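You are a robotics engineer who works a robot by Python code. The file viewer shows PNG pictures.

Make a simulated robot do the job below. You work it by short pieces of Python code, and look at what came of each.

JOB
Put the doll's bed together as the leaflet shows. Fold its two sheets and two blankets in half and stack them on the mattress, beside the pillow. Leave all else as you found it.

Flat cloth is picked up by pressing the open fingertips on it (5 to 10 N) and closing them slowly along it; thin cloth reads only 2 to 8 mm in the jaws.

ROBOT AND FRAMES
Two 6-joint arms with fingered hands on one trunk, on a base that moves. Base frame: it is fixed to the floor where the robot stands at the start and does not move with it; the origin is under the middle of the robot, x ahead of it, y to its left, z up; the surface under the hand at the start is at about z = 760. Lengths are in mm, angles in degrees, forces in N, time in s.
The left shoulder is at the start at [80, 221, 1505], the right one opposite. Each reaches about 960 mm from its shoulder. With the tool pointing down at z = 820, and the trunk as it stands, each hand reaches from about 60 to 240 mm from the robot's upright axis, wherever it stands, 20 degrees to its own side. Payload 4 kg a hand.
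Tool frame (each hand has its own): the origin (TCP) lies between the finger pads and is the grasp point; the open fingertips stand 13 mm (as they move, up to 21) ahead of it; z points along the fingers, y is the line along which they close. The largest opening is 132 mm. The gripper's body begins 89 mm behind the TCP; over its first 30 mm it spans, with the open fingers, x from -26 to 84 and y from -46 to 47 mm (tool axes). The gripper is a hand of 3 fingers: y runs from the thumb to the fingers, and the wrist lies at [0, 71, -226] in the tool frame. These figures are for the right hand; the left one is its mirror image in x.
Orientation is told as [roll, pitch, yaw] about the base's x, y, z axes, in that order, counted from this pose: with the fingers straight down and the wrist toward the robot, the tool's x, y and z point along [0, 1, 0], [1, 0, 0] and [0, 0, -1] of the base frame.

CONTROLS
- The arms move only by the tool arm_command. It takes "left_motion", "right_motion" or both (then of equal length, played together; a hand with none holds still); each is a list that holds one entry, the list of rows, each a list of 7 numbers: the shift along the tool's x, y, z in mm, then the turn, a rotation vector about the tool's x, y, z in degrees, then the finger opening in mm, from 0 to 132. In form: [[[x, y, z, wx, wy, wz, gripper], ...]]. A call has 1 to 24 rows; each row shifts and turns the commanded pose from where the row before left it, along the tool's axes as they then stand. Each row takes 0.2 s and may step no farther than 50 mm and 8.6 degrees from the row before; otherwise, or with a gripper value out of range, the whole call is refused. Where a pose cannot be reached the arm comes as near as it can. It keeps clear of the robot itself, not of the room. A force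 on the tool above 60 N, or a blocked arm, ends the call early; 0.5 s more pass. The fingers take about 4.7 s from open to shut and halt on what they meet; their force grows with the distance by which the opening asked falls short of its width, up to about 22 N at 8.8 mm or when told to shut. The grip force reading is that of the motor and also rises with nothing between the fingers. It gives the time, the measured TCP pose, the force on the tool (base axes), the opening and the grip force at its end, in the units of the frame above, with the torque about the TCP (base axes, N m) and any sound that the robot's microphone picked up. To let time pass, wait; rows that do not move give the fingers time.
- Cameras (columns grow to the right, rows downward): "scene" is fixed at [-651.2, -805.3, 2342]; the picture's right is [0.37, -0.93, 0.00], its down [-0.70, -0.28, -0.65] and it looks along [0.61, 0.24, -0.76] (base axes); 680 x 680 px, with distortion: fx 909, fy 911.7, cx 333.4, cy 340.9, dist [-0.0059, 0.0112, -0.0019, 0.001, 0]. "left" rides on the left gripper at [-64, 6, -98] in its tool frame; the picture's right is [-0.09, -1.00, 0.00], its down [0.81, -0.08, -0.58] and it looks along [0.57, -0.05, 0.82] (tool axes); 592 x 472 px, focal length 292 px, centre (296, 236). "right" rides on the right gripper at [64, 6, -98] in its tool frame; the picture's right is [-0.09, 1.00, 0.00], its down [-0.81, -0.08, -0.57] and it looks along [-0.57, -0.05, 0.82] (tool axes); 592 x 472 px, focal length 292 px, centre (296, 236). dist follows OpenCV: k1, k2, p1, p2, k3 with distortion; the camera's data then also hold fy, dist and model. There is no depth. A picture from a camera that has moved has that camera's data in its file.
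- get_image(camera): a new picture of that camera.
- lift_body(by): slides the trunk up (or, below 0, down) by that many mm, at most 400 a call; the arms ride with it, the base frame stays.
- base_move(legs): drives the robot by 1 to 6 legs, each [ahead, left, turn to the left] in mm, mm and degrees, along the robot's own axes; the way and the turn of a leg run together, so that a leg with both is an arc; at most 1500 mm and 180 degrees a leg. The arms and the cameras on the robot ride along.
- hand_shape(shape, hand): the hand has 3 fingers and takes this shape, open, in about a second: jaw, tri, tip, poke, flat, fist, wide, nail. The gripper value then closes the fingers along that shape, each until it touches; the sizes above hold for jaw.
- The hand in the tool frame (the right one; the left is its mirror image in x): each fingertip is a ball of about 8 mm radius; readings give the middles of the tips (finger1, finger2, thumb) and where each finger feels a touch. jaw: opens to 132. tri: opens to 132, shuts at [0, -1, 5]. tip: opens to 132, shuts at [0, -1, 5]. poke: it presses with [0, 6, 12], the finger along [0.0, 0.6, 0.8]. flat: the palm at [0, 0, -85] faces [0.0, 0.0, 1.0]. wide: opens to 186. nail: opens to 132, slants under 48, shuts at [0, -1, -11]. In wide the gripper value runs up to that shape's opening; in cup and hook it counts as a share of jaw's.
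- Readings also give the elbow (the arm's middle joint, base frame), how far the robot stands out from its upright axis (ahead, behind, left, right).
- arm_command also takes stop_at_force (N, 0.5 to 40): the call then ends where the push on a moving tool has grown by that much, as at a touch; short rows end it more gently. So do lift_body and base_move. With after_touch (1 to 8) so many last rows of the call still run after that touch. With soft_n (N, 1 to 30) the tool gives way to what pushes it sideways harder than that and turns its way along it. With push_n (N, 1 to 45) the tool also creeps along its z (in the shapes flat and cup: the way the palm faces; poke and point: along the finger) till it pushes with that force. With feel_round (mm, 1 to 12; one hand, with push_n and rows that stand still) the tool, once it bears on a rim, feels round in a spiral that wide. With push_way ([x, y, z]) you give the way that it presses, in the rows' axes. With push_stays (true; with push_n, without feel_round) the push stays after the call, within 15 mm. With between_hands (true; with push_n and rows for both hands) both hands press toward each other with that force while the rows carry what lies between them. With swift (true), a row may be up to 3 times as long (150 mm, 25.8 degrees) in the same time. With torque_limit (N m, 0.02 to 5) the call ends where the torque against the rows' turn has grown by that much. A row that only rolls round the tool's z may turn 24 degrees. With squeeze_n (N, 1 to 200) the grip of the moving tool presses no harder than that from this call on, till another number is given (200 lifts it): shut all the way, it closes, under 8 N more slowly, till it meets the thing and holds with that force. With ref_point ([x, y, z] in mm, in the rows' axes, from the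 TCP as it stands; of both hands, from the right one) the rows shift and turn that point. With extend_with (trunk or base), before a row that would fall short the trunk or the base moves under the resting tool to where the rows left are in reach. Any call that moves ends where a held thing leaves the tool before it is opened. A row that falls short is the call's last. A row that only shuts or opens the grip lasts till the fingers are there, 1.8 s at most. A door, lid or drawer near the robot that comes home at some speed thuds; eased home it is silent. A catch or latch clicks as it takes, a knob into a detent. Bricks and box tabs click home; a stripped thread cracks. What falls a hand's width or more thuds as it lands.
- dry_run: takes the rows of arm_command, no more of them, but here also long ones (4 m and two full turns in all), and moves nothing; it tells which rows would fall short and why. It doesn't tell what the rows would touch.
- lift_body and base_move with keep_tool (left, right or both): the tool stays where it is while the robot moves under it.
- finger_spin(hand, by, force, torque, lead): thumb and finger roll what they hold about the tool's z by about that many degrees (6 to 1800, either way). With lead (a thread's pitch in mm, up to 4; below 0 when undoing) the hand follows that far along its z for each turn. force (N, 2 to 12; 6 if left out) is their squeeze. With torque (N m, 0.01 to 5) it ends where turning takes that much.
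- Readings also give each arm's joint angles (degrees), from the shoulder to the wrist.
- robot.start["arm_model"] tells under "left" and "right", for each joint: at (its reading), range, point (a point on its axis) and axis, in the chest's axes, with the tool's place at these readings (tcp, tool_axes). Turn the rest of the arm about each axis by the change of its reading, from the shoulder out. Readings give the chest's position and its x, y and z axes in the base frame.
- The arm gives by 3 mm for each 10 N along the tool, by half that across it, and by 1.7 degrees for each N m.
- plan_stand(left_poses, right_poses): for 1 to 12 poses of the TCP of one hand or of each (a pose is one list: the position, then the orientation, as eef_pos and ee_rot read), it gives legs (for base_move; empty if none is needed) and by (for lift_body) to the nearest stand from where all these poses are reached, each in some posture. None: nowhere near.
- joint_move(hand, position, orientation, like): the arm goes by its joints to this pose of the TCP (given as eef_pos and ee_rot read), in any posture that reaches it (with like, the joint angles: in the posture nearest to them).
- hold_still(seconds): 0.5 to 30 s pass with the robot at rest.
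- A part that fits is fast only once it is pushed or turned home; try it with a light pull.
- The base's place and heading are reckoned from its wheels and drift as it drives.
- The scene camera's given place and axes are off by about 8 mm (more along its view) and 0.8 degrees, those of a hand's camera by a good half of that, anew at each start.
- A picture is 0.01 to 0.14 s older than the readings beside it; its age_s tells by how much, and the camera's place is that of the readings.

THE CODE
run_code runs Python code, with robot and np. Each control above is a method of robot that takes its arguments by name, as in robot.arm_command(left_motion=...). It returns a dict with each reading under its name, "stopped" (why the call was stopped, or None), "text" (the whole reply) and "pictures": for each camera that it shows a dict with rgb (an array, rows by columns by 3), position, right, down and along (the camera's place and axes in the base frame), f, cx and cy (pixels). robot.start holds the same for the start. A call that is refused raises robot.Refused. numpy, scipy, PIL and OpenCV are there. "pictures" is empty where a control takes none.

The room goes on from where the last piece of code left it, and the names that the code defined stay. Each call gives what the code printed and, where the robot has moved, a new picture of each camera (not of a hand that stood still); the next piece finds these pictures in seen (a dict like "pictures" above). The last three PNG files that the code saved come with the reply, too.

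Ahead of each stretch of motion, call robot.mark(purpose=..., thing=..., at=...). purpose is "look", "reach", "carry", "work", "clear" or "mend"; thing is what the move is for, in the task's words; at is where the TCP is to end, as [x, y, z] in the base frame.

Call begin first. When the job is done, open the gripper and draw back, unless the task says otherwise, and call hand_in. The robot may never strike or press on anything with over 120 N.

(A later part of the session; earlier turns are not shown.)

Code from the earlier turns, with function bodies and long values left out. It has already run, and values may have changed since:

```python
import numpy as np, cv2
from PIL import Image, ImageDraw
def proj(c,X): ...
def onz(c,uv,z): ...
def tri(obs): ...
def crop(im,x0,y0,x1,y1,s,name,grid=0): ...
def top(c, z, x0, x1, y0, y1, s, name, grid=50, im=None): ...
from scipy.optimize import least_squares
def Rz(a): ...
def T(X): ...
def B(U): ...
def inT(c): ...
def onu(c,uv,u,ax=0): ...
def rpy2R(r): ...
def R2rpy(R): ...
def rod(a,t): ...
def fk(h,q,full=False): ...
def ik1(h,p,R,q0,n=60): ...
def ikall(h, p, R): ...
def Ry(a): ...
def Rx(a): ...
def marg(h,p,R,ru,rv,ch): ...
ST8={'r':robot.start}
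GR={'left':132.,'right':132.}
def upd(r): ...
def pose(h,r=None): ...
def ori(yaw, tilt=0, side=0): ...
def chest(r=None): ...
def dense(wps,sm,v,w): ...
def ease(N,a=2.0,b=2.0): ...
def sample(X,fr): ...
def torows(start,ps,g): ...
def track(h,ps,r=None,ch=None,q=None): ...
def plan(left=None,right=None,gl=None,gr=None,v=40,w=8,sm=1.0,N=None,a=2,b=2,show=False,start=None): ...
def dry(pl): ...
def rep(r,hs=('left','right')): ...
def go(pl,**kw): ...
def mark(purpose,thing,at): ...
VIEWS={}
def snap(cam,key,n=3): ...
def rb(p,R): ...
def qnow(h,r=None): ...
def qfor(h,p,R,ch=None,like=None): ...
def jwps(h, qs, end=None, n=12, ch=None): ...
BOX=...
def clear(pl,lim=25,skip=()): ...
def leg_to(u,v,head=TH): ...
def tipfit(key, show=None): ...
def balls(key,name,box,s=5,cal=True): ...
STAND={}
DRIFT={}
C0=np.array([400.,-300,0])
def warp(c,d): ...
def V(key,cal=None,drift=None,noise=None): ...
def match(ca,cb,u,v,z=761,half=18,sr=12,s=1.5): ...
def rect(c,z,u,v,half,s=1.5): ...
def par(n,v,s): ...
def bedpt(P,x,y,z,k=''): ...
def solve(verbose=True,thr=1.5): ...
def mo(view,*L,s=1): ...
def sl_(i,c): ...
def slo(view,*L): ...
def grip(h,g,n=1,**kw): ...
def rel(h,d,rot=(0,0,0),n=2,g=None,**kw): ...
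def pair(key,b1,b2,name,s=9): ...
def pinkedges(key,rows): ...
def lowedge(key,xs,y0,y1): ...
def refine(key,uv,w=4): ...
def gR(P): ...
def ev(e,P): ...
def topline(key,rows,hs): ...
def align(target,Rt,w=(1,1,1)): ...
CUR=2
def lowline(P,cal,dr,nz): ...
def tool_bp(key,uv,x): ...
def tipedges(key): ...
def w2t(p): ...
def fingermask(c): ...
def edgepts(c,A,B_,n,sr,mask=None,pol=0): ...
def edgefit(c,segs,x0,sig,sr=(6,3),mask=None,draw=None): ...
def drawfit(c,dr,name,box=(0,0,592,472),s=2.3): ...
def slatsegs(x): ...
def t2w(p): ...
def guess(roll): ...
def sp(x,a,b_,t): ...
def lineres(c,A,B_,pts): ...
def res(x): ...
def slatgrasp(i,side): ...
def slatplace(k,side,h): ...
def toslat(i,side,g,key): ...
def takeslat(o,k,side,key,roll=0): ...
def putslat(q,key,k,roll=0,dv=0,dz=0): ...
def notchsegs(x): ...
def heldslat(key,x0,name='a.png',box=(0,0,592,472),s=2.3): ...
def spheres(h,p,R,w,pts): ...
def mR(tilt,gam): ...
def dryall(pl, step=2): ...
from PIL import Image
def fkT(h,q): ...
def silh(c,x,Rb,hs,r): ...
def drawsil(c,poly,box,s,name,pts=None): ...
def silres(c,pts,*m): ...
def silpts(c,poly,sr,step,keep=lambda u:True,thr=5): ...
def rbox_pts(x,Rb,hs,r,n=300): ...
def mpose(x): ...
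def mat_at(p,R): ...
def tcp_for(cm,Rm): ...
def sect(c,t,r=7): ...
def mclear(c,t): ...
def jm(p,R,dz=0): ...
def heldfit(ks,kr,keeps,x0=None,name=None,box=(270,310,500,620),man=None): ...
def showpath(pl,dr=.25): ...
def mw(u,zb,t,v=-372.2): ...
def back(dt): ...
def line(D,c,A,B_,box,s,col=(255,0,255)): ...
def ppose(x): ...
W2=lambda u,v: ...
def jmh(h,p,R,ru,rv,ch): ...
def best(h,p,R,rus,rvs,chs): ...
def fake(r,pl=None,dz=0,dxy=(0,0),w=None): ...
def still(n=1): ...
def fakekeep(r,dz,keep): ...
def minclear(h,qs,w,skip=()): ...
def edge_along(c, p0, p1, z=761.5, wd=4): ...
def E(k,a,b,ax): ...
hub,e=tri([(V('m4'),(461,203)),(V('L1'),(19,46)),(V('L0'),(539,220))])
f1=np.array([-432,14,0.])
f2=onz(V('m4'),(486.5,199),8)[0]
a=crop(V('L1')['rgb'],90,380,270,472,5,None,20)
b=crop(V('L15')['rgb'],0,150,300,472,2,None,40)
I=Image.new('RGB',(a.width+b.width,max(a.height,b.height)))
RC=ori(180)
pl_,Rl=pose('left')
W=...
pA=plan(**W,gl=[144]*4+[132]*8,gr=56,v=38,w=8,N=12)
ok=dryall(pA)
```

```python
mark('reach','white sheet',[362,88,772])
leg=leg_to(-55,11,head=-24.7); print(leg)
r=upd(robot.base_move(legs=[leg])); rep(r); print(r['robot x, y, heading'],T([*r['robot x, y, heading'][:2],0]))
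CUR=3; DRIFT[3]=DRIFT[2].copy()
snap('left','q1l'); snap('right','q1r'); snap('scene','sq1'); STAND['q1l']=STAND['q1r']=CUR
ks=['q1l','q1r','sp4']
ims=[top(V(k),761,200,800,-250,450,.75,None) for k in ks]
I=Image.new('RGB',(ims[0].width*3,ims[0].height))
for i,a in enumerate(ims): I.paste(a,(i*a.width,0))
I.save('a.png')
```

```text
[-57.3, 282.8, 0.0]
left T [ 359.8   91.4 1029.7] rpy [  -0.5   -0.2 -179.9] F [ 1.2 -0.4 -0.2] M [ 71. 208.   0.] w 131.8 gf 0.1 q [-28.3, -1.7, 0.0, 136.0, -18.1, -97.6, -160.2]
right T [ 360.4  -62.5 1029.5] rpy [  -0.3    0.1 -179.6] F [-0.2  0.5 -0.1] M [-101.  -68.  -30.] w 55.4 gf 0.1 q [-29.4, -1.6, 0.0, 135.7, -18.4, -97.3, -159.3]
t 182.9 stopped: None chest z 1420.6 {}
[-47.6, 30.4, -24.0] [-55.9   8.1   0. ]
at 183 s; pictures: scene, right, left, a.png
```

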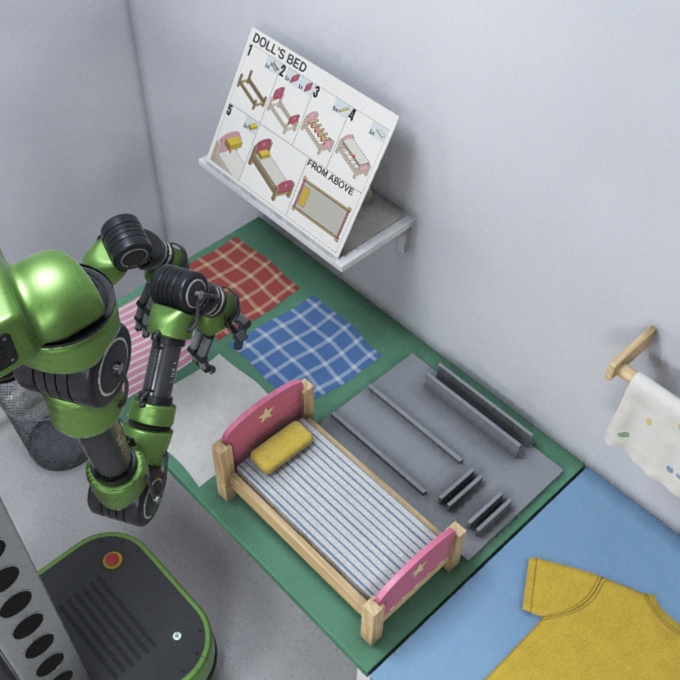

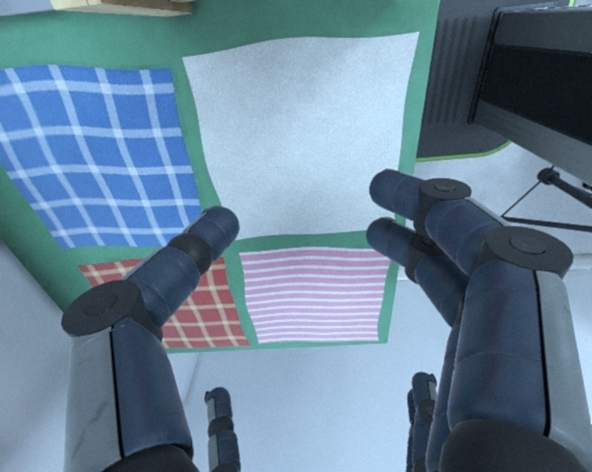

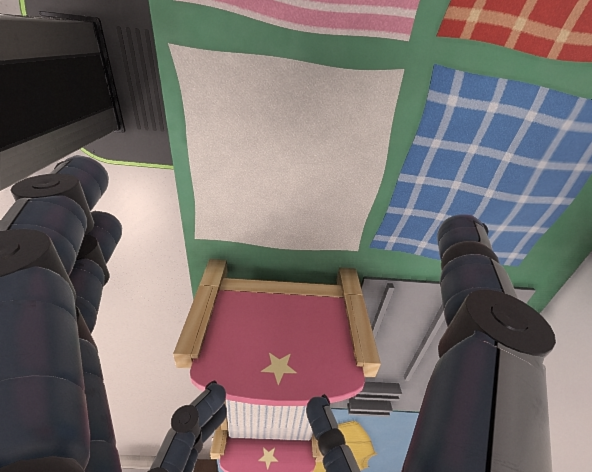

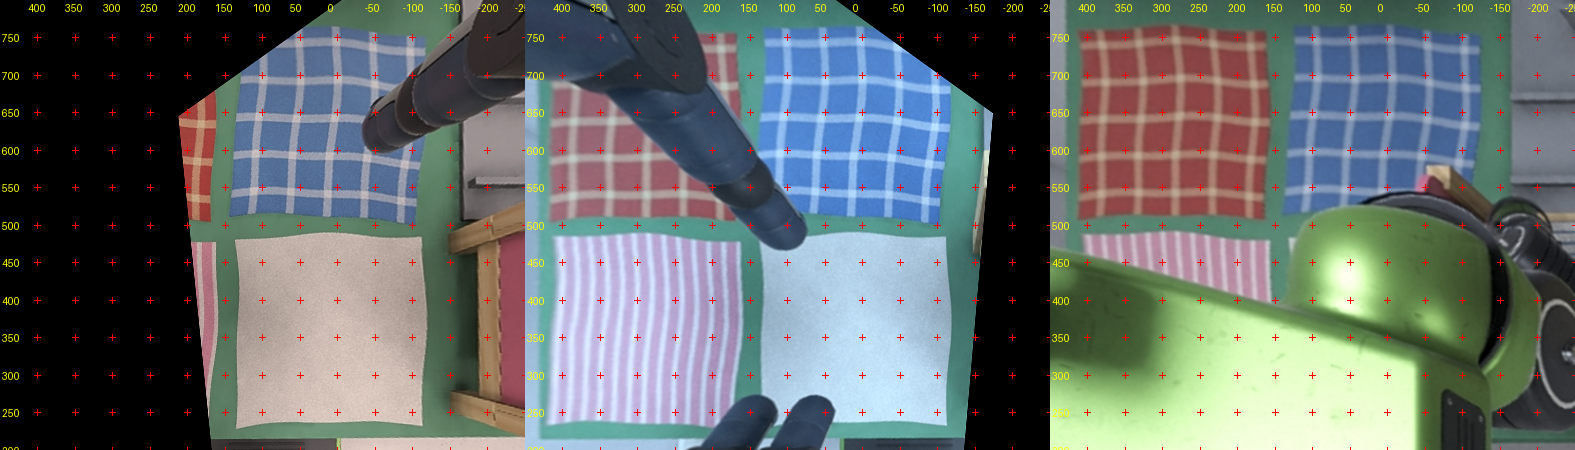

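```python
def fixdrift(keys,refs,patches,half=24,sr=12,thr=.93):
    for it in range(2):
        A=[];Bq=[]
        for k in keys:
            for u,v,z in patches:
                ms=[match(V(rf),V(k),u,v,z=z,half=half,sr=sr) for rf in refs]; ms=[m for m in ms if m is not None and m[0]>thr]
                if ms: m=max(ms,key=lambda m:m[0]); A.append([u,v,z]); Bq.append(m[1])
        A=np.array(A,float); Bq=np.array(Bq)
        f=lambda d:np.r_[(((Bq-C0)@Rz(d[2]).T+C0+[d[0],d[1],0])-A)[:,:2].ravel(),d[2]/.5]
        so=least_squares(f,np.zeros(3),loss='soft_l1'); DRIFT[CUR]=DRIFT[CUR]+so.x
    print('n',len(A),'drift',DRIFT[CUR].round(2).tolist(),'resid',np.abs(so.fun[:-1]).reshape(-1,2).max(1).round(1).tolist())
PB=[(u,v,761.5) for u in (545,595,645,695) for v in (-55,0,45,95)]+[(505,-112,761),(500,135,761),(240,128,761),(240,-112,761)]
fixdrift(['q1l','q1r'],['S1','S0','sq1'],PB)
for k in ('q1l','q1r'):
    print(k,'far',[(v,E(k,(474,v),(500,v),0)) for v in (-66,10,88)],'near',[(v,E(k,(226,v),(255,v),0)) for v in (-66,10,88)],'sides',E(k,(362,118),(362,145),1),E(k,(362,-105),(362,-135),1))
c=V('q1l'); I=crop(c['rgb'],150,230,420,430,4.5,None,20); D=ImageDraw.Draw(I)
for u in (281.1,463.9): line(D,c,(u,-155.3,760),(u,-155.3,929),np.array([150,230]),4.5)
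for u in (253.1,491.9): line(D,c,(u,-155.3,760),(u,-155.3,929),np.array([150,230]),4.5)
line(D,c,(253,-155.3,929),(492,-155.3,929),np.array([150,230]),4.5); line(D,c,(340,-163.2,975),(405,-163.2,975),np.array([150,230]),4.5,(255,255,0))
I.save('a.png')
```

```text
n 29 drift [1.16, -4.85, -0.27] resid [0.2, 0.4, 0.7, 0.3, 0.3, 0.4, 0.4, 0.3, 0.4, 0.6, 0.6, 0.5, 0.9, 1.4, 2.0, 0.4, 0.3, 0.3, 0.2, 0.6, 0.7, 0.4, 0.1, 0.1, 0.5, 0.4, 0.4, 0.2, 1.6]
q1l far [(-66, 485.0), (10, 492.0), (88, 484.8)] near [(-66, 239.5), (10, 239.0), (88, 238.5)] sides 128.8 -124.0
q1r far [(-66, 485.5), (10, 492.5), (88, 483.0)] near [(-66, 240.0), (10, 239.0), (88, 253.5)] sides 129.2 -123.5
at 183 s; pictures: a.png
```

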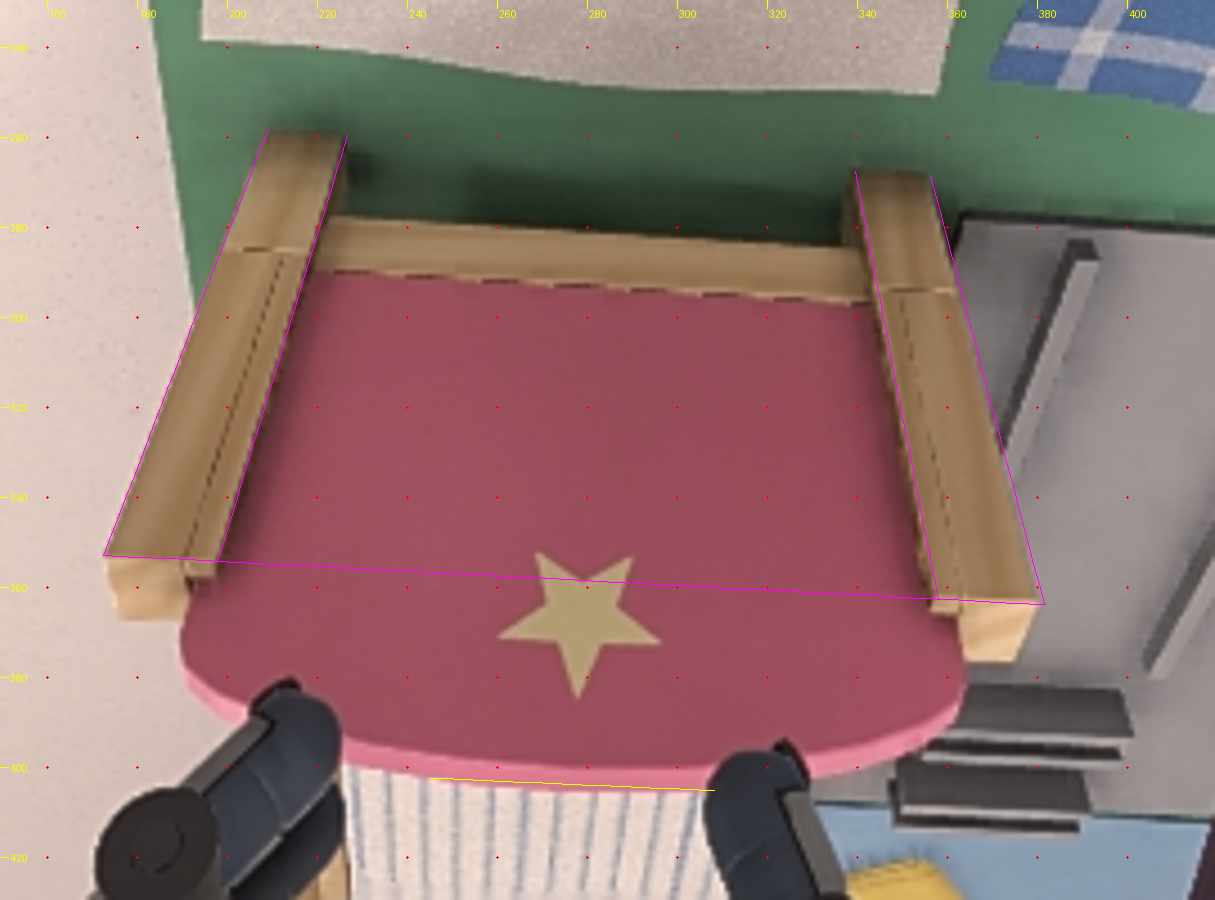

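```python
def RW(R): return Rz(-DRIFT[CUR][2])@R
RC=Ry(1.1)@ori(180)
def wbox():
    # boxes in the told frame
    return {n:(w2t(lo),w2t(hi)) for n,(lo,hi) in BOXW.items()}
BOXW=dict(BOX); BOX.update({n:(np.array(lo)-[DRIFT[CUR][0],DRIFT[CUR][1],0],np.array(hi)-[DRIFT[CUR][0],DRIFT[CUR][1],0]) for n,(lo,hi) in BOXW.items()})
gl_,gr_=w2t([361.5,90,778]),w2t([362.3,-64,778])
pB=plan(left=[(gl_,RW(RC))],right=[(gr_,RW(RC))],gl=50,gr=50,N=13,a=2,b=6); clear(pB,40); ok=dryall(pB)
if ok:
    r=go(pB); print(r['left_fingertips'],r['right_fingertips'])
    snap('left','q2l'); snap('right','q2r'); STAND['q2l']=STAND['q2r']=CUR
```

```text
left N 13 step 28.0 0.1 ikerr 0.2 margins [ 79.  54.  12. 144.  19.  12.] dq 5.0 qend [ -27.  -12.  101.  -20.  -55. -146.]
right N 13 step 27.9 0.1 ikerr 0.2 margins [ 78.  55.  12. 142.  19.  13.] dq 5.0 qend [ -29.  -11.  101.  -22.  -56. -144.]
left clearance {'table': (5, 'finger', 12)}
right clearance {'table': (5, 'finger', 12), 'mattress': (36, 'cam', 12), 'hboard': (10, 'cam', 7), 'pillow': (36, 'cam', 12)}
arm to arm (37, 'wrist', 'wrist', 1)
['every row is in reach']
left T [358.   96.3 778.1] rpy [   0.3   -1.3 -179.8] F [ 1.1 -0.6 -0.6] M [ 74. 176.  10.] w 49.7 gf 0.1 q [-27.3, -12.2, 0.0, 101.8, -20.1, -55.7, -146.3]
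right T [359.5 -57.1 778.7] rpy [   0.2   -0.8 -179.7] F [0.  0.2 0. ] M [-36.   6.   0.] w 50.2 gf 0.0 q [-29.6, -11.4, 0.0, 101.1, -22.2, -56.4, -143.8]
t 185.9 stopped: None chest z 1420.6 {"left joints allow a turn about the tool's z of": [10.0, -100.0], "right joints allow a turn about the tool's z of": [100.0, -20.0]}
[[-11.8, 32.9, 5.2], [11.9, 33.0, 4.1], [0.3, -34.0, 4.4]] [[12.2, 31.7, 5.1], [-11.9, 33.5, 5.4], [0.3, -33.6, 3.7]]
at 186 s; pictures: scene, right, left
```

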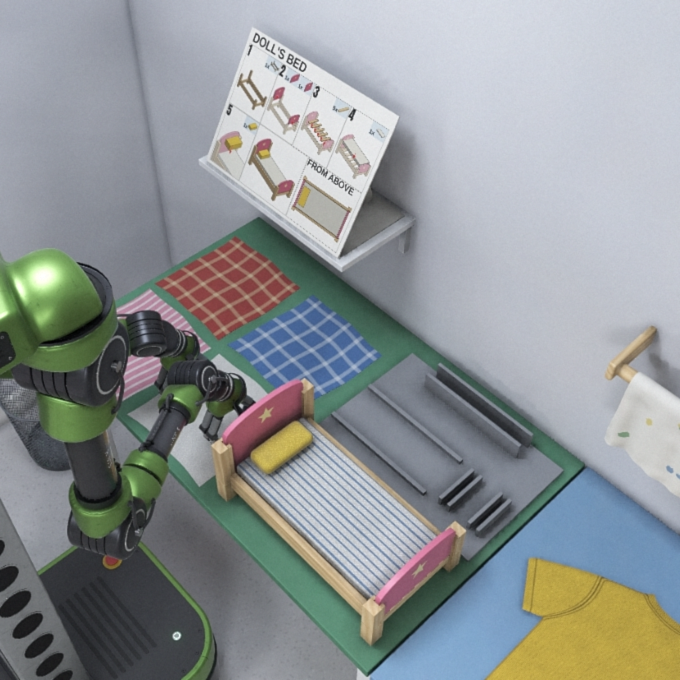

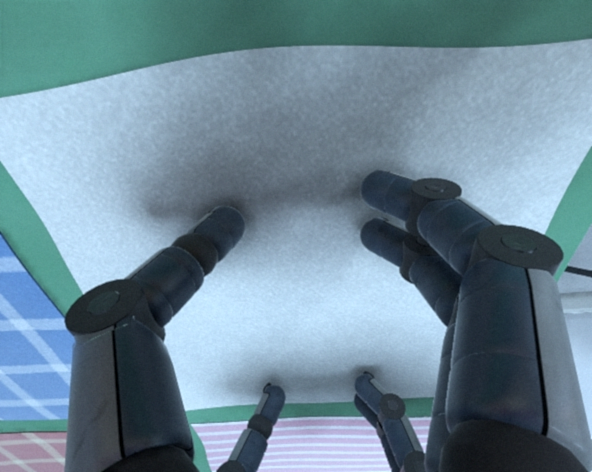

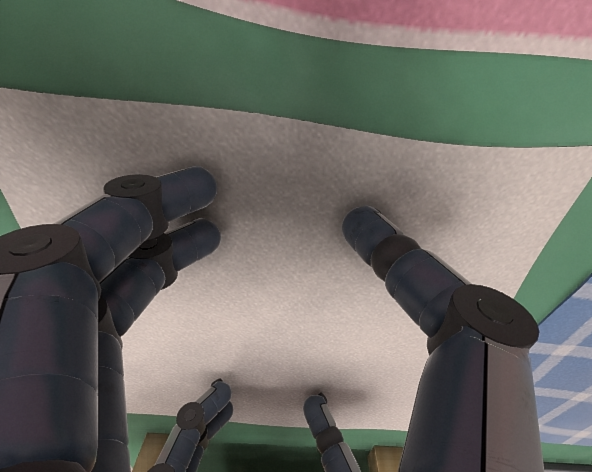

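```python
mark('work','white sheet',[361,90,772])
rows=[[0,0,0,0,0,0,50]]*5
r=upd(robot.arm_command(left_motion=[rows],right_motion=[rows],push_n=7,squeeze_n=200)); rep(r); print(r['left_fingertips'],r['right_fingertips'])
```

```text
left T [357.9  96.8 774.6] rpy [   0.2   -0.7 -179.8] F [-0.2  1.1  8.3] M [ 189. -200.  110.] w 49.9 gf 0.0 q [-27.3, -12.3, 0.0, 101.1, -20.7, -54.6, -145.6]
right T [359.9 -57.3 774.7] rpy [   0.2   -0.5 -179.8] F [-0.4 -2.   8. ] M [ -58. -333.  -80.] w 50.4 gf 0.1 q [-29.6, -11.3, 0.0, 100.1, -22.6, -55.5, -143.2]
t 187.2 stopped: None chest z 1420.8 {'left_mean force': [0.58, 0.45, 4.82], 'right_mean force': [-0.8, -1.07, 4.01], "left joints allow a turn about the tool's z of": [10.0, -100.0], "right joints allow a turn about the tool's z of": [100.0, -20.0]}
[[-11.8, 32.9, 5.2], [11.9, 33.0, 4.1], [0.3, -34.0, 4.4]] [[12.2, 33.1, 5.4], [-11.9, 33.5, 5.4], [0.3, -33.6, 3.7]]
at 187 s; pictures: scene, right, left
```

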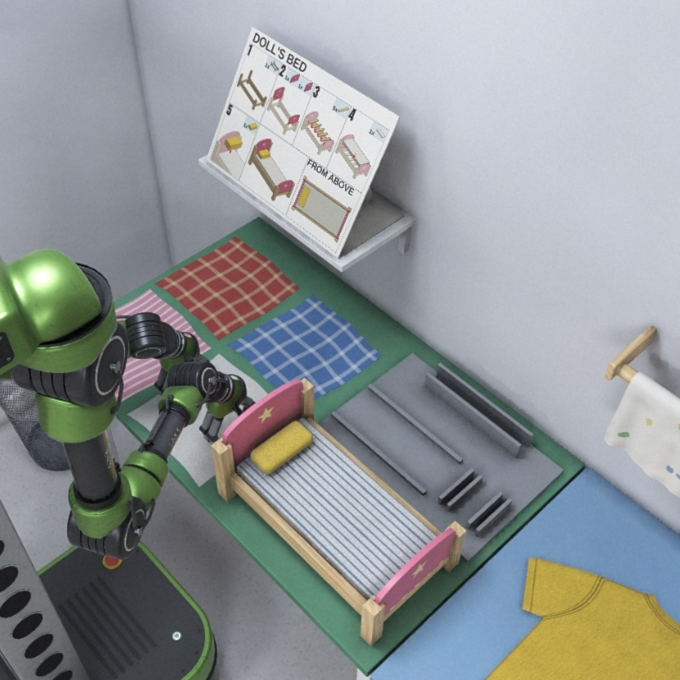

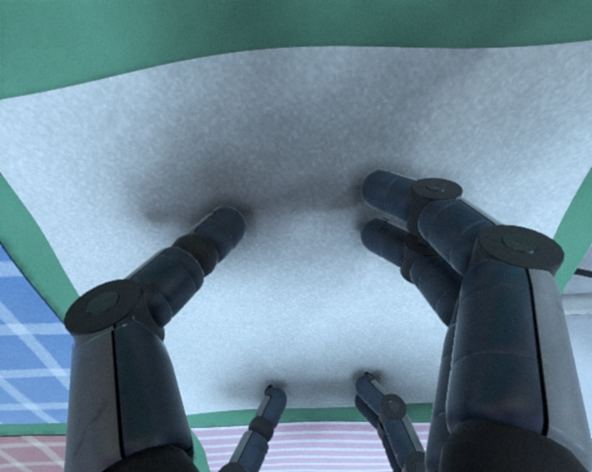

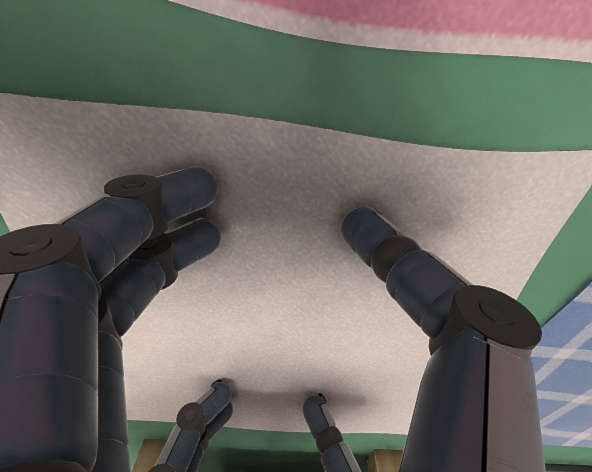

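```python
rows=[[0,0,0,1.3,0,0,50]]+[[0,0,0,0,0,0,50]]*3
r=upd(robot.arm_command(left_motion=[rows],right_motion=[rows],push_n=7)); rep(r); print(r['left_fingertips'],r['right_fingertips'])
```

```text
left T [357.4  96.7 774.4] rpy [   0.1    0.1 -179.8] F [0.3 0.3 5.2] M [109. 269. -10.] w 52.5 gf 0.1 q [-27.8, -12.8, 0.0, 101.3, -21.8, -53.9, -144.7]
right T [359.5 -57.1 775.1] rpy [   0.2    0.  -179.7] F [-0.8 -1.1  8.3] M [-32. 216.  30.] w 50.4 gf 0.2 q [-29.8, -11.6, 0.0, 100.4, -23.1, -55.0, -142.8]
t 188.7 stopped: None chest z 1420.7 {'left_mean force': [-0.28, 0.35, 6.7], 'right_mean force': [-1.23, -0.42, 7.8], "left joints allow a turn about the tool's z of": [10.0, -100.0], "right joints allow a turn about the tool's z of": [100.0, -20.0]}
[[-11.8, 32.9, 5.2], [11.9, 33.0, 4.1], [1.0, -36.2, 3.8]] [[12.2, 33.1, 5.4], [-11.9, 33.5, 5.4], [0.1, -35.1, 3.2]]
at 189 s; pictures: scene
```

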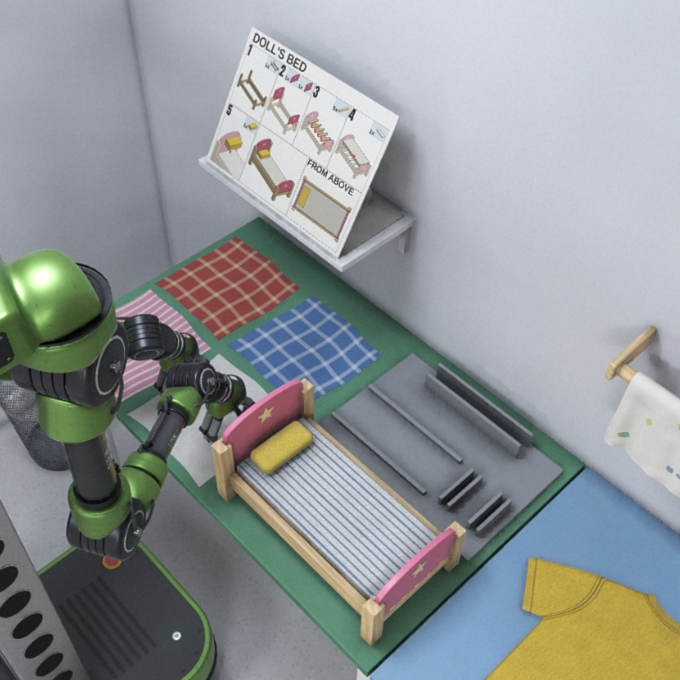

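```python
def pinchrows(g0,first=0.):
    return [[0,0,0,first,0,0,g0]]+[[0,0,0,0,0,0,g] for g in list(range(int(g0)-4,12,-4))+[0,0]]
rl=pinchrows(50,-.35); rr=pinchrows(50,-.5)
r=upd(robot.arm_command(left_motion=[rl],right_motion=[rr],push_n=7)); GR['left']=GR['right']=0; rep(r); print(r['left_fingertips'],r['right_fingertips'])
snap('left','q3l'); snap('right','q3r'); STAND['q3l']=STAND['q3r']=CUR
```

```text
left T [356.8  96.7 774.1] rpy [   0.    -0.5 -179.6] F [-1.9 -0.6  2.3] M [115.  85.  40.] w 35.9 gf 6.2 q [-27.7, -12.6, 0.0, 101.3, -21.4, -54.5, -145.0]
right T [359.7 -57.1 775.1] rpy [   0.2   -0.2 -179.6] F [-1.2  0.   3.4] M [ -33. -146.  -20.] w 43.4 gf 0.0 q [-29.8, -11.5, 0.0, 100.5, -22.9, -55.3, -143.0]
t 190.1 stopped: stopped in row 2 (right hand): the held thing left the tool; the commanded pose is now the measured one chest z 1420.6 {"left joints allow a turn about the tool's z of": [10.0, -100.0], "right joints allow a turn about the tool's z of": [100.0, -20.0], 'stopped in row 2 (right hand)': 'the held thing left the tool; the commanded pose is now the measured one'}
[[-11.8, 27.2, 4.8], [11.2, 23.0, 3.9], [-0.4, -22.6, 2.4]] [[12.7, 30.8, 5.0], [-11.8, 29.7, 4.8], [0.5, -29.7, 3.7]]
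at 191 s; pictures: scene, left
```

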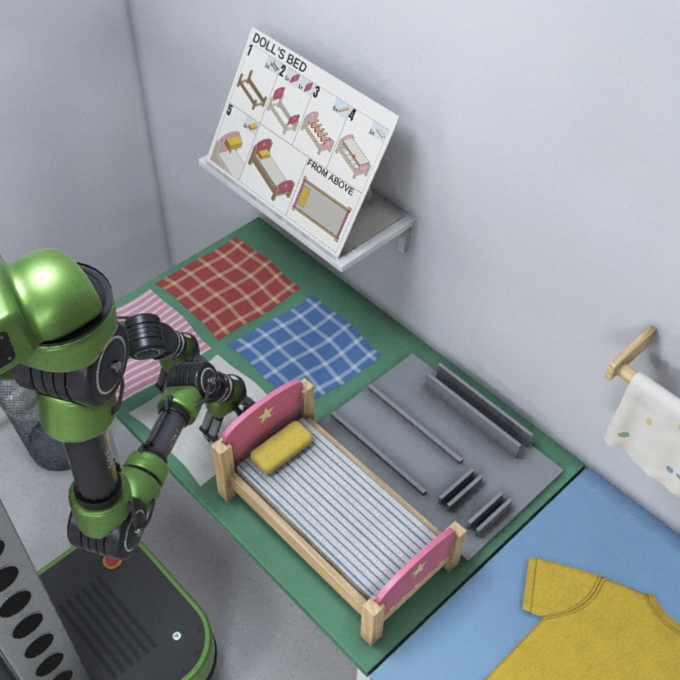

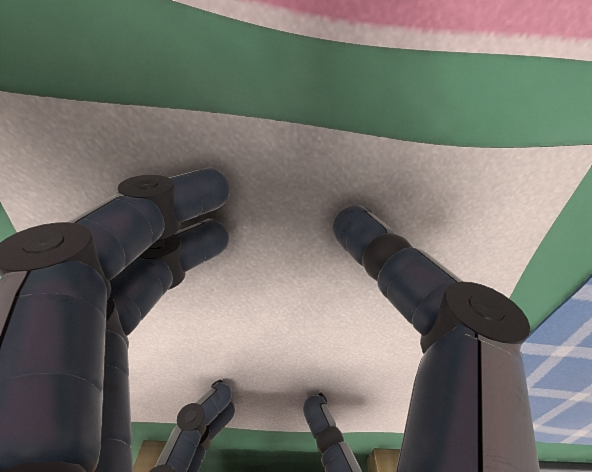

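```python
print(ST8['r']['text'])
ims=[top(V(k),761.5,215,510,-140,150,2.5,None,grid=25) for k in ('q2l','q3l','q2r','q3r')]
I=Image.new('RGB',(ims[0].width*2,ims[0].height*2))
for i,a in enumerate(ims): I.paste(a,((i%2)*a.width,(i//2)*a.height))
I.save('a.png')
```

```text
time_s: 190.1
left_eef_pos: [364.9, -59.0, 774.1]
left_ee_rot: [0.0, -0.5, 156.0]
left_wrist_force: [-2.0, 0.2, 2.3]
left_ft_torque: [0.14, 0.03, 0.04]
left_width: 35.9
left_grip_force: 6.2
left_shape: jaw
left_fingertips: [[-11.8, 27.2, 4.8], [11.2, 23.0, 3.9], [-0.4, -22.6, 2.4]]
left_joint angles: [-27.7, -12.6, 0.0, 101.3, -21.4, -54.5, -145.0]
left_elbow: [91.0, 238.0, 1046.0]
right_eef_pos: [304.2, -200.3, 775.1]
right_ee_rot: [0.2, -0.2, 156.1]
right_wrist_force: [-1.1, 0.5, 3.4]
right_ft_torque: [-0.09, -0.12, -0.02]
right_width: 43.4
right_grip_force: 0.0
right_shape: jaw
right_fingertips: [[12.7, 30.8, 5.0], [-11.8, 29.7, 4.8], [0.5, -29.7, 3.7]]
right_joint angles: [-29.8, -11.5, 0.0, 100.5, -22.9, -55.3, -143.0]
right_elbow: [-100.0, -205.0, 1046.0]
left joints allow a turn about the tool's z of: [10.0, -100.0]
right joints allow a turn about the tool's z of: [100.0, -20.0]
trunk travel left (down, up): [-673.0, 167.0]
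robot x, y, heading: [-47.6, 30.8, -24.0]
stands out: [480.0, 290.0, 320.0, 320.0]
chest position: [-43.8, 33.0, 1420.6]
chest axes: [[0.9126, -0.4088, -0.0007], [0.4088, 0.9126, 0.0], [0.0006, -0.0003, 1.0]]
stopped in row 2 (right hand): the held thing left the tool; the commanded pose is now the measured one
at 191 s; pictures: a.png
```

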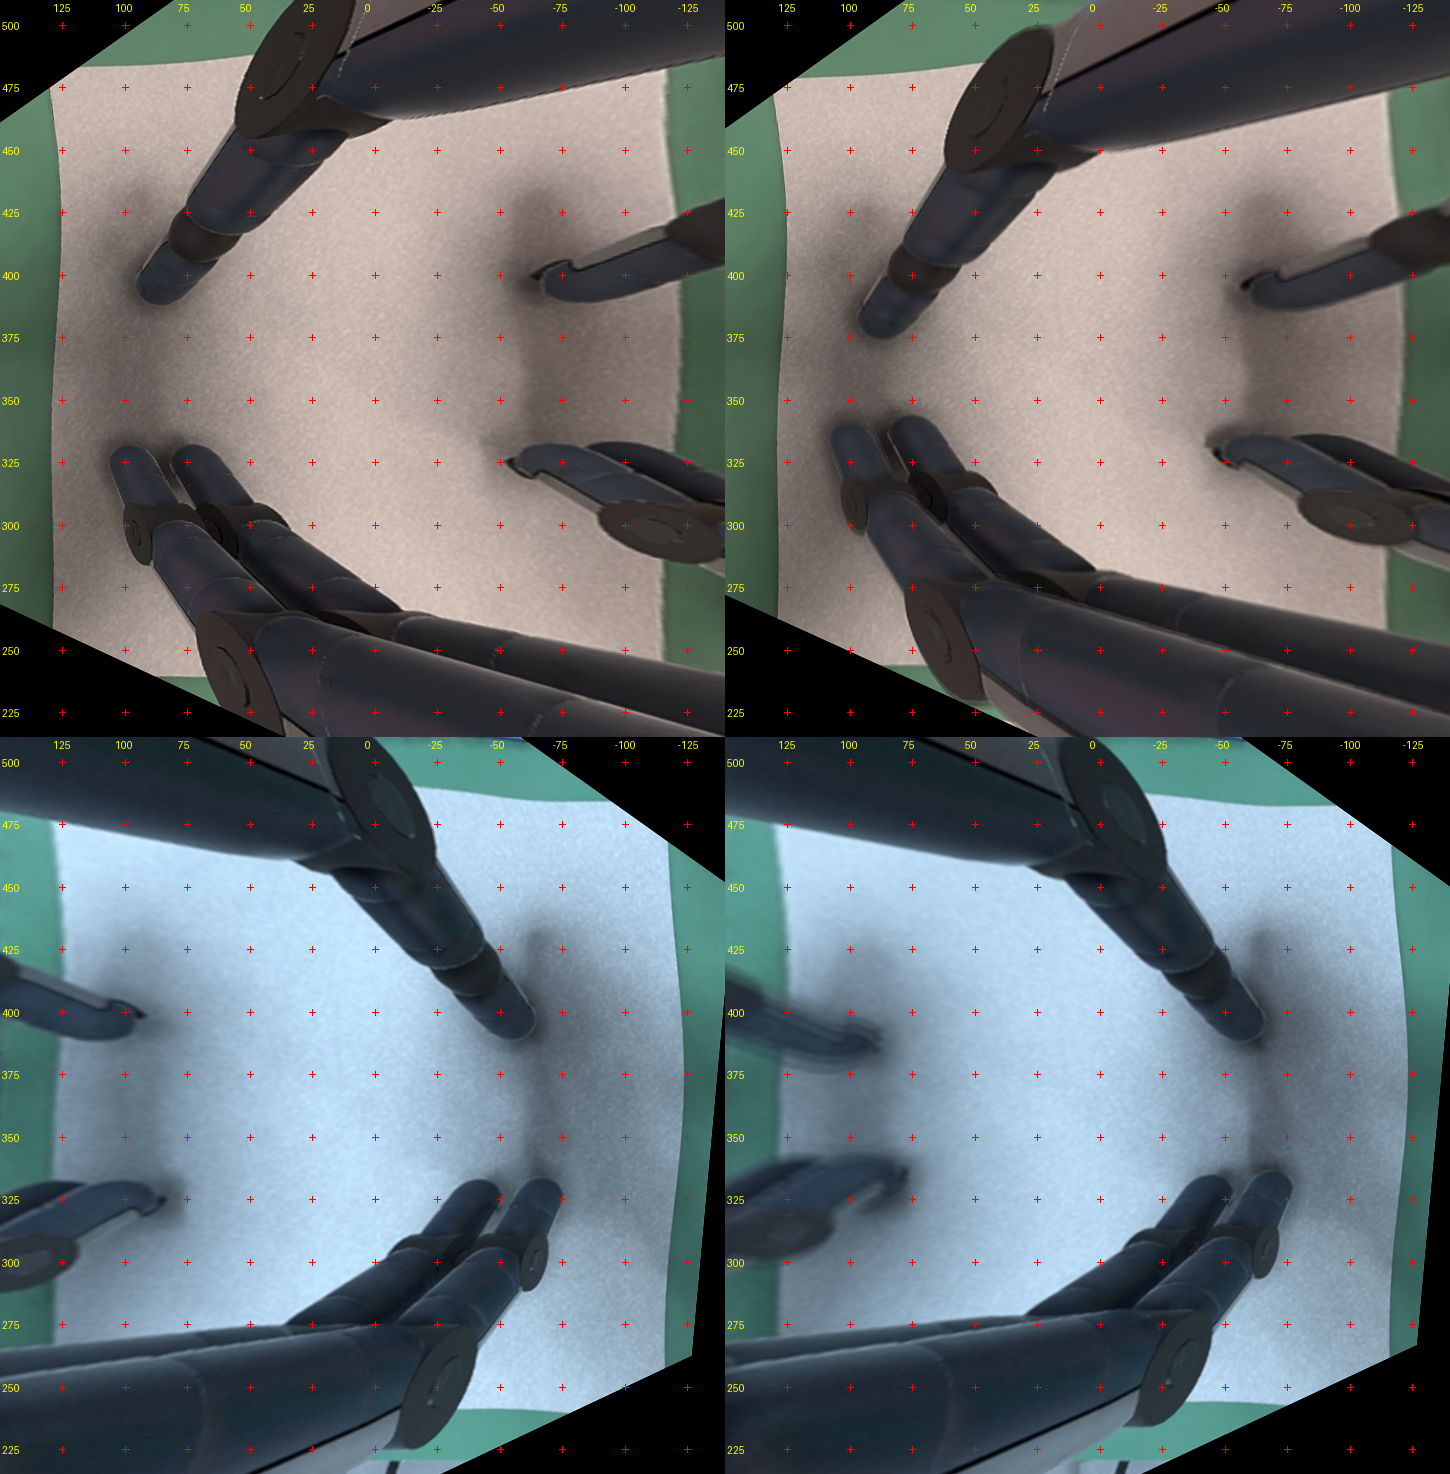

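```python
r0=robot.get_image(camera='left'); print({k:r0.get(k) for k in ('left_width','right_width','time_s')})
wl=r0.get('left_width',30); wr=r0.get('right_width',43)
rl=[[0,0,0,0,0,0,min(wl,36)]]*2+[[0,0,0,0,0,0,0]]*2; rr=[[0,0,0,0,0,0,43]]*2+[[0,0,0,0,0,0,0]]*2
r=upd(robot.arm_command(left_motion=[rl],right_motion=[rr],push_n=7)); rep(r); print(r['left_fingertips'],r['right_fingertips'])
snap('left','q4l'); snap('right','q4r'); STAND['q4l']=STAND['q4r']=CUR
ims=[top(V(k),761.5,215,510,-140,150,2.5,None,grid=25) for k in ('q4l','q4r')]
I=Image.new('RGB',(ims[0].width*2,ims[0].height))
for i,a in enumerate(ims): I.paste(a,((i%2)*a.width,(i//2)*a.height))
I.save('a.png')
```

```text
{'left_width': None, 'right_width': None, 'time_s': None}
left T [357.8  96.4 773.6] rpy [   0.1   -0.4 -179.8] F [ 0.1 -0.8  5.2] M [66. 74. 10.] w 27.3 gf 0.0 q [-27.6, -12.5, 0.0, 101.1, -21.3, -54.2, -145.1]
right T [361.7 -57.  775.2] rpy [   0.3    0.2 -179.6] F [-0.5  0.4  1.5] M [ -62. -105.  -20.] w 45.2 gf 0.2 q [-29.8, -11.4, 0.0, 100.3, -23.2, -55.0, -142.9]
t 192.4 stopped: stopped in row 1 (left hand): the held thing left the tool; the commanded pose is now the measured one chest z 1420.6 {'left_touch': [None, None, [0.0, -21.3, 13.8]], "left joints allow a turn about the tool's z of": [10.0, -100.0], "right joints allow a turn about the tool's z of": [100.0, -20.0], 'stopped in row 1 (left hand)': 'the held thing left the tool; the commanded pose is now the measured one'}
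[[-11.9, 20.0, 4.0], [12.5, 19.1, 3.5], [-0.1, -20.1, 2.9]] [[12.3, 32.4, 5.1], [-11.9, 30.7, 5.0], [-0.6, -31.0, 4.2]]
at 193 s; pictures: scene, right, left, a.png
```

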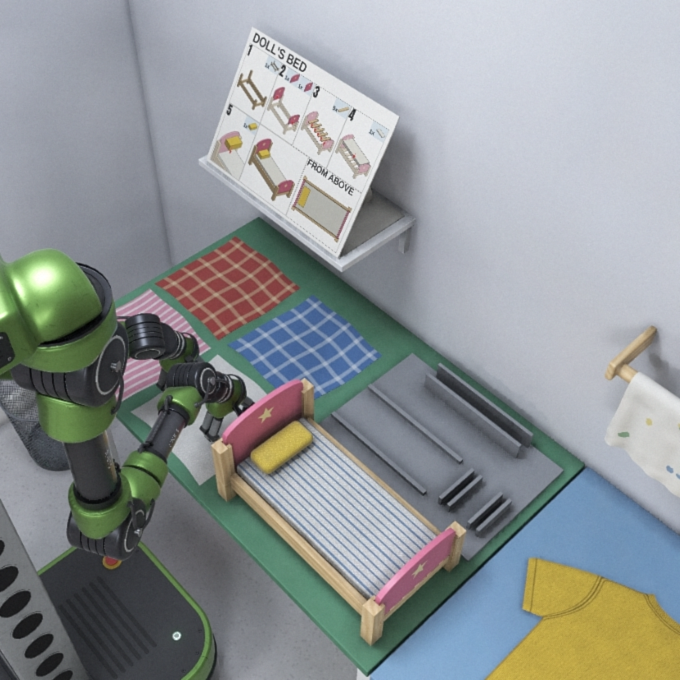

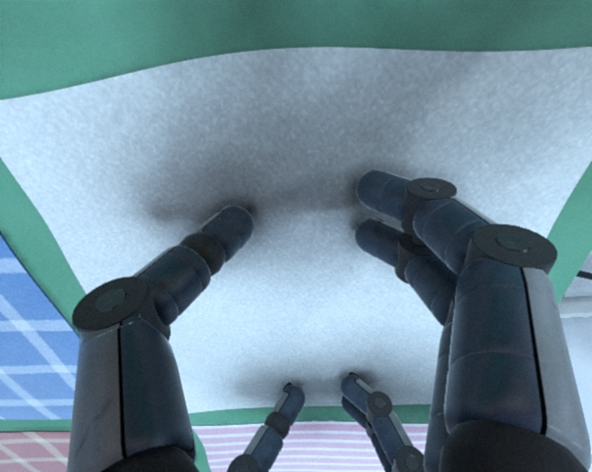

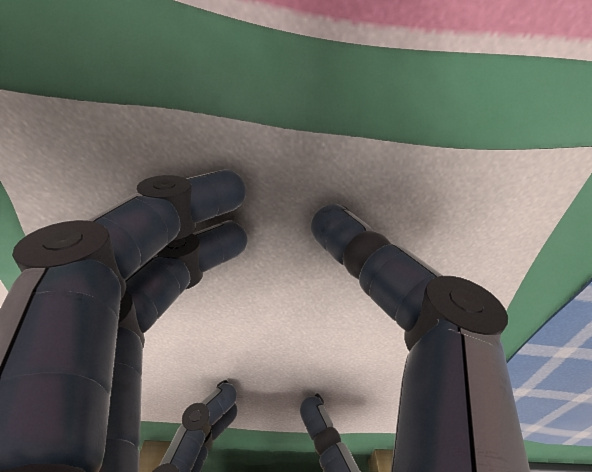

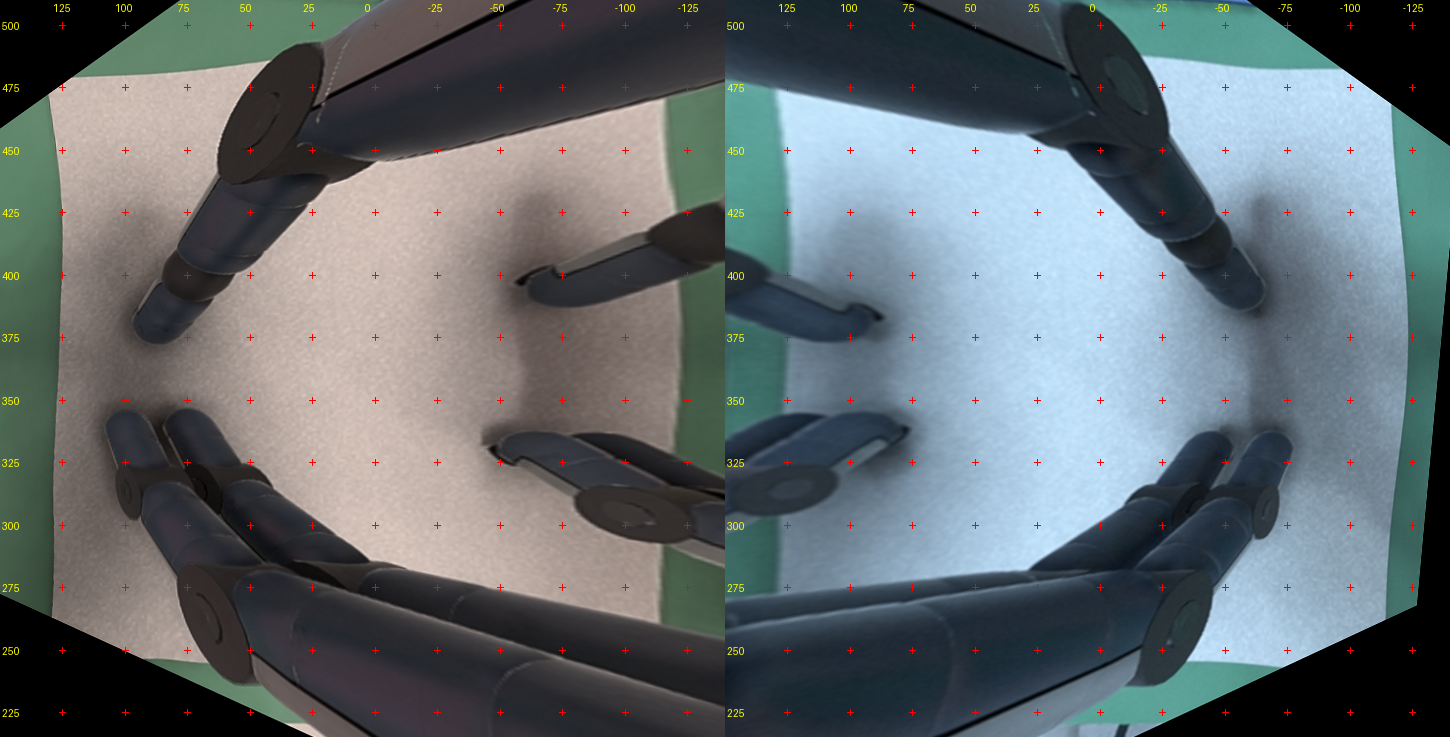

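```python
rl=[[0,0,0,0,0,0,30]]*4; rr=[[0,0,0,0,0,0,43]]*4
r=upd(robot.arm_command(left_motion=[rl],right_motion=[rr],push_n=7.5)); rep(r); print(r['left_fingertips'],r['right_fingertips'])
if not r['stopped']:
    rows=[[0,0,0,0,0,0,0]]*2
    r=upd(robot.arm_command(left_motion=[rows],right_motion=[rows],push_n=7.5)); rep(r); print(r['left_fingertips'],r['right_fingertips'])
snap('left','q5l'); snap('right','q5r'); STAND['q5l']=STAND['q5r']=CUR
def two(ks,z=761.5,box=(215,510,-140,150),s=2.5,name='a.png'):
    ims=[top(V(k),z,*box,s,None,grid=25) for k in ks]
    I=Image.new('RGB',(ims[0].width*len(ks),ims[0].height))
    for i,a in enumerate(ims): I.paste(a,(i*a.width,0))
    I.save(name)
two(('q5l','q5r'))
```

```text
left T [357.1  96.2 775.4] rpy [   0.1   -0.3 -179.8] F [-1.4  0.8  8.8] M [ 91. 162.   0.] w 31.5 gf 0.0 q [-27.7, -12.6, 0.0, 101.4, -21.4, -54.4, -145.1]
right T [361. -57. 775.] rpy [   0.3    0.1 -179.6] F [-1.6 -2.   9.2] M [-54. 118.  50.] w 45.2 gf 0.0 q [-29.7, -11.4, 0.0, 100.1, -23.0, -54.9, -143.0]
t 194.8 stopped: None chest z 1420.7 {'left_mean force': [-1.03, 0.51, 8.78], 'right_mean force': [-2.05, -0.57, 7.25], "left joints allow a turn about the tool's z of": [10.0, -100.0], "right joints allow a turn about the tool's z of": [100.0, -20.0]}
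[[-12.1, 25.1, 6.1], [11.8, 25.2, 6.0], [0.7, -26.6, 4.9]] [[11.6, 31.8, 4.8], [-11.9, 30.7, 5.0], [-0.6, -31.0, 4.2]]
left T [358.   95.9 773.4] rpy [   0.1   -0.4 -179.8] F [ 1.2 -0.2  5.6] M [124. 210.  10.] w 4.2 gf 0.0 q [-27.7, -12.5, 0.0, 101.0, -21.4, -54.2, -144.9]
right T [361.2 -56.8 775.5] rpy [   0.2   -0.2 -179.6] F [-1.1 -0.2  1.3] M [ -23. -120.  -10.] w 44.7 gf 0.1 q [-29.6, -11.4, 0.0, 100.3, -22.7, -55.2, -143.3]
t 196.8 stopped: stopped in row 1 (left hand): the held thing left the tool; the commanded pose is now the measured one chest z 1420.7 {"left joints allow a turn about the tool's z of": [10.0, -100.0], "right joints allow a turn about the tool's z of": [100.0, -20.0], 'stopped in row 1 (left hand)': 'the held thing left the tool; the commanded pose is now the measured one'}
[[-12.3, 8.3, 3.9], [11.2, 3.8, 4.0], [0.3, -9.4, 3.4]] [[11.9, 30.3, 5.7], [-12.3, 31.4, 5.6], [-0.1, -32.2, 4.6]]
at 197 s; pictures: scene, left, a.png
```

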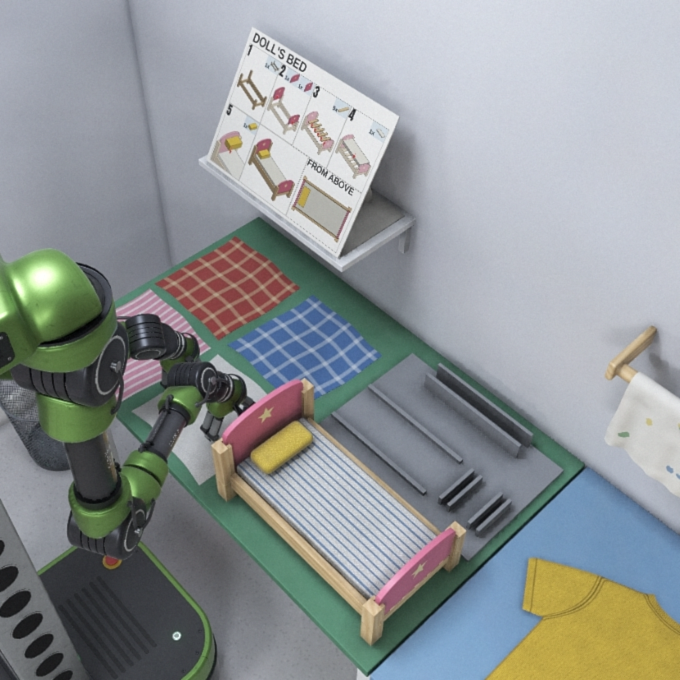

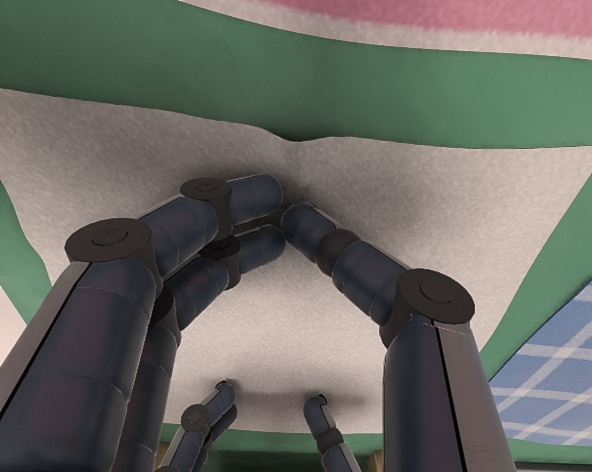

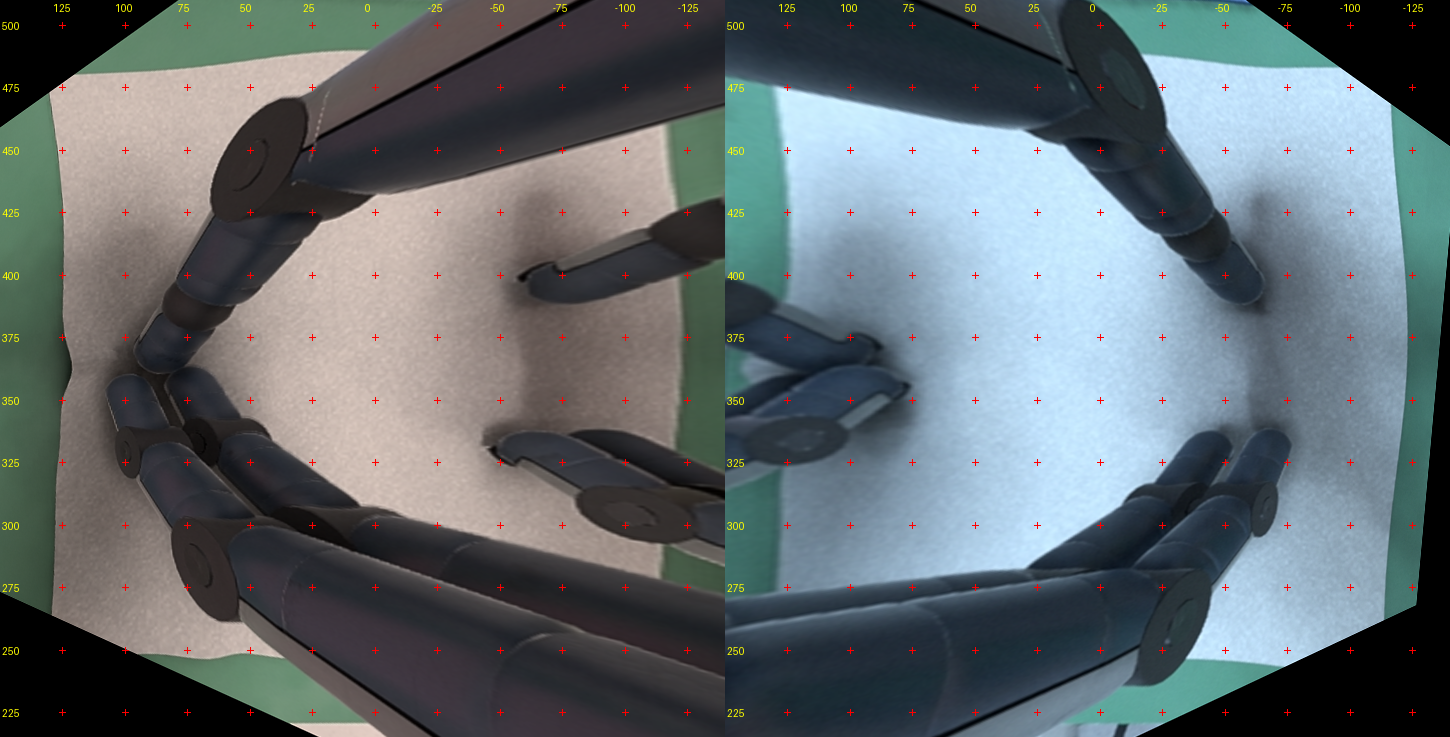

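```python
rr=[[0,0,0,0,0,0,44]]*5
r=upd(robot.arm_command(right_motion=[rr],push_n=9)); rep(r); print(r['left_fingertips'],r['right_fingertips'])
if not r['stopped']:
    r=grip(['left','right'],0,2)
snap('left','q6l'); snap('right','q6r'); STAND['q6l']=STAND['q6r']=CUR
two(('q6l','q6r'))
```

```text
left T [356.7  95.9 772.5] rpy [   0.    -0.4 -179.7] F [-0.9 -0.7  2.6] M [89. -3. 10.] w 0.0 gf 22.0 q [-27.8, -12.5, 0.0, 100.8, -21.5, -54.2, -144.8]
right T [360.7 -57.  774.8] rpy [   0.2   -0.1 -179.6] F [-3.9 -1.2 11.7] M [-52.  42.  10.] w 44.7 gf 0.0 q [-29.7, -11.3, 0.0, 100.1, -22.8, -55.0, -143.2]
t 202.2 stopped: None chest z 1420.7 {'left_mean force': [-1.05, -0.44, 2.89], 'right_mean force': [-3.34, 0.03, 9.54], "right joints allow a turn about the tool's z of": [100.0, -20.0]}
[[-12.1, 2.0, 3.2], [11.9, 3.0, 2.8], [-0.2, -0.5, 1.1]] [[11.9, 30.3, 5.7], [-12.2, 31.1, 5.2], [-0.3, -31.2, 3.6]]
left T [356.8  96.3 772.7] rpy [   0.    -0.5 -179.6] F [-0.2 -0.6  0.1] M [94. 10. 10.] w 0.0 gf 22.2 q [-27.7, -12.5, 0.0, 100.9, -21.4, -54.3, -144.9]
right T [362.  -56.6 775.2] rpy [   0.1    0.  -179.6] F [-2.7 -1.  10.4] M [-31.  19. -10.] w 5.2 gf 0.0 q [-29.6, -11.3, 0.0, 100.2, -22.7, -55.0, -143.2]
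t 204.3 stopped: stopped in row 2 (right hand): the held thing left the tool; the commanded pose is now the measured one chest z 1420.7 {'left_mean force': [-1.37, -0.37, 3.19], 'right_mean force': [-2.49, -0.24, 8.77], "left joints allow a turn about the tool's z of": [10.0, -100.0], "right joints allow a turn about the tool's z of": [100.0, -20.0], 'stopped in row 2 (right hand)': 'the held thing left the tool; the commanded pose is now the measured one'}
[[[-12.1, 2.0, 3.2], [11.9, 3.0, 2.8], [-0.2, -0.5, 1.1]], [[11.4, 12.7, 5.9], [-12.2, 8.6, 6.0], [-0.2, -11.4, 3.6]]]
at 205 s; pictures: scene, right, a.png
```

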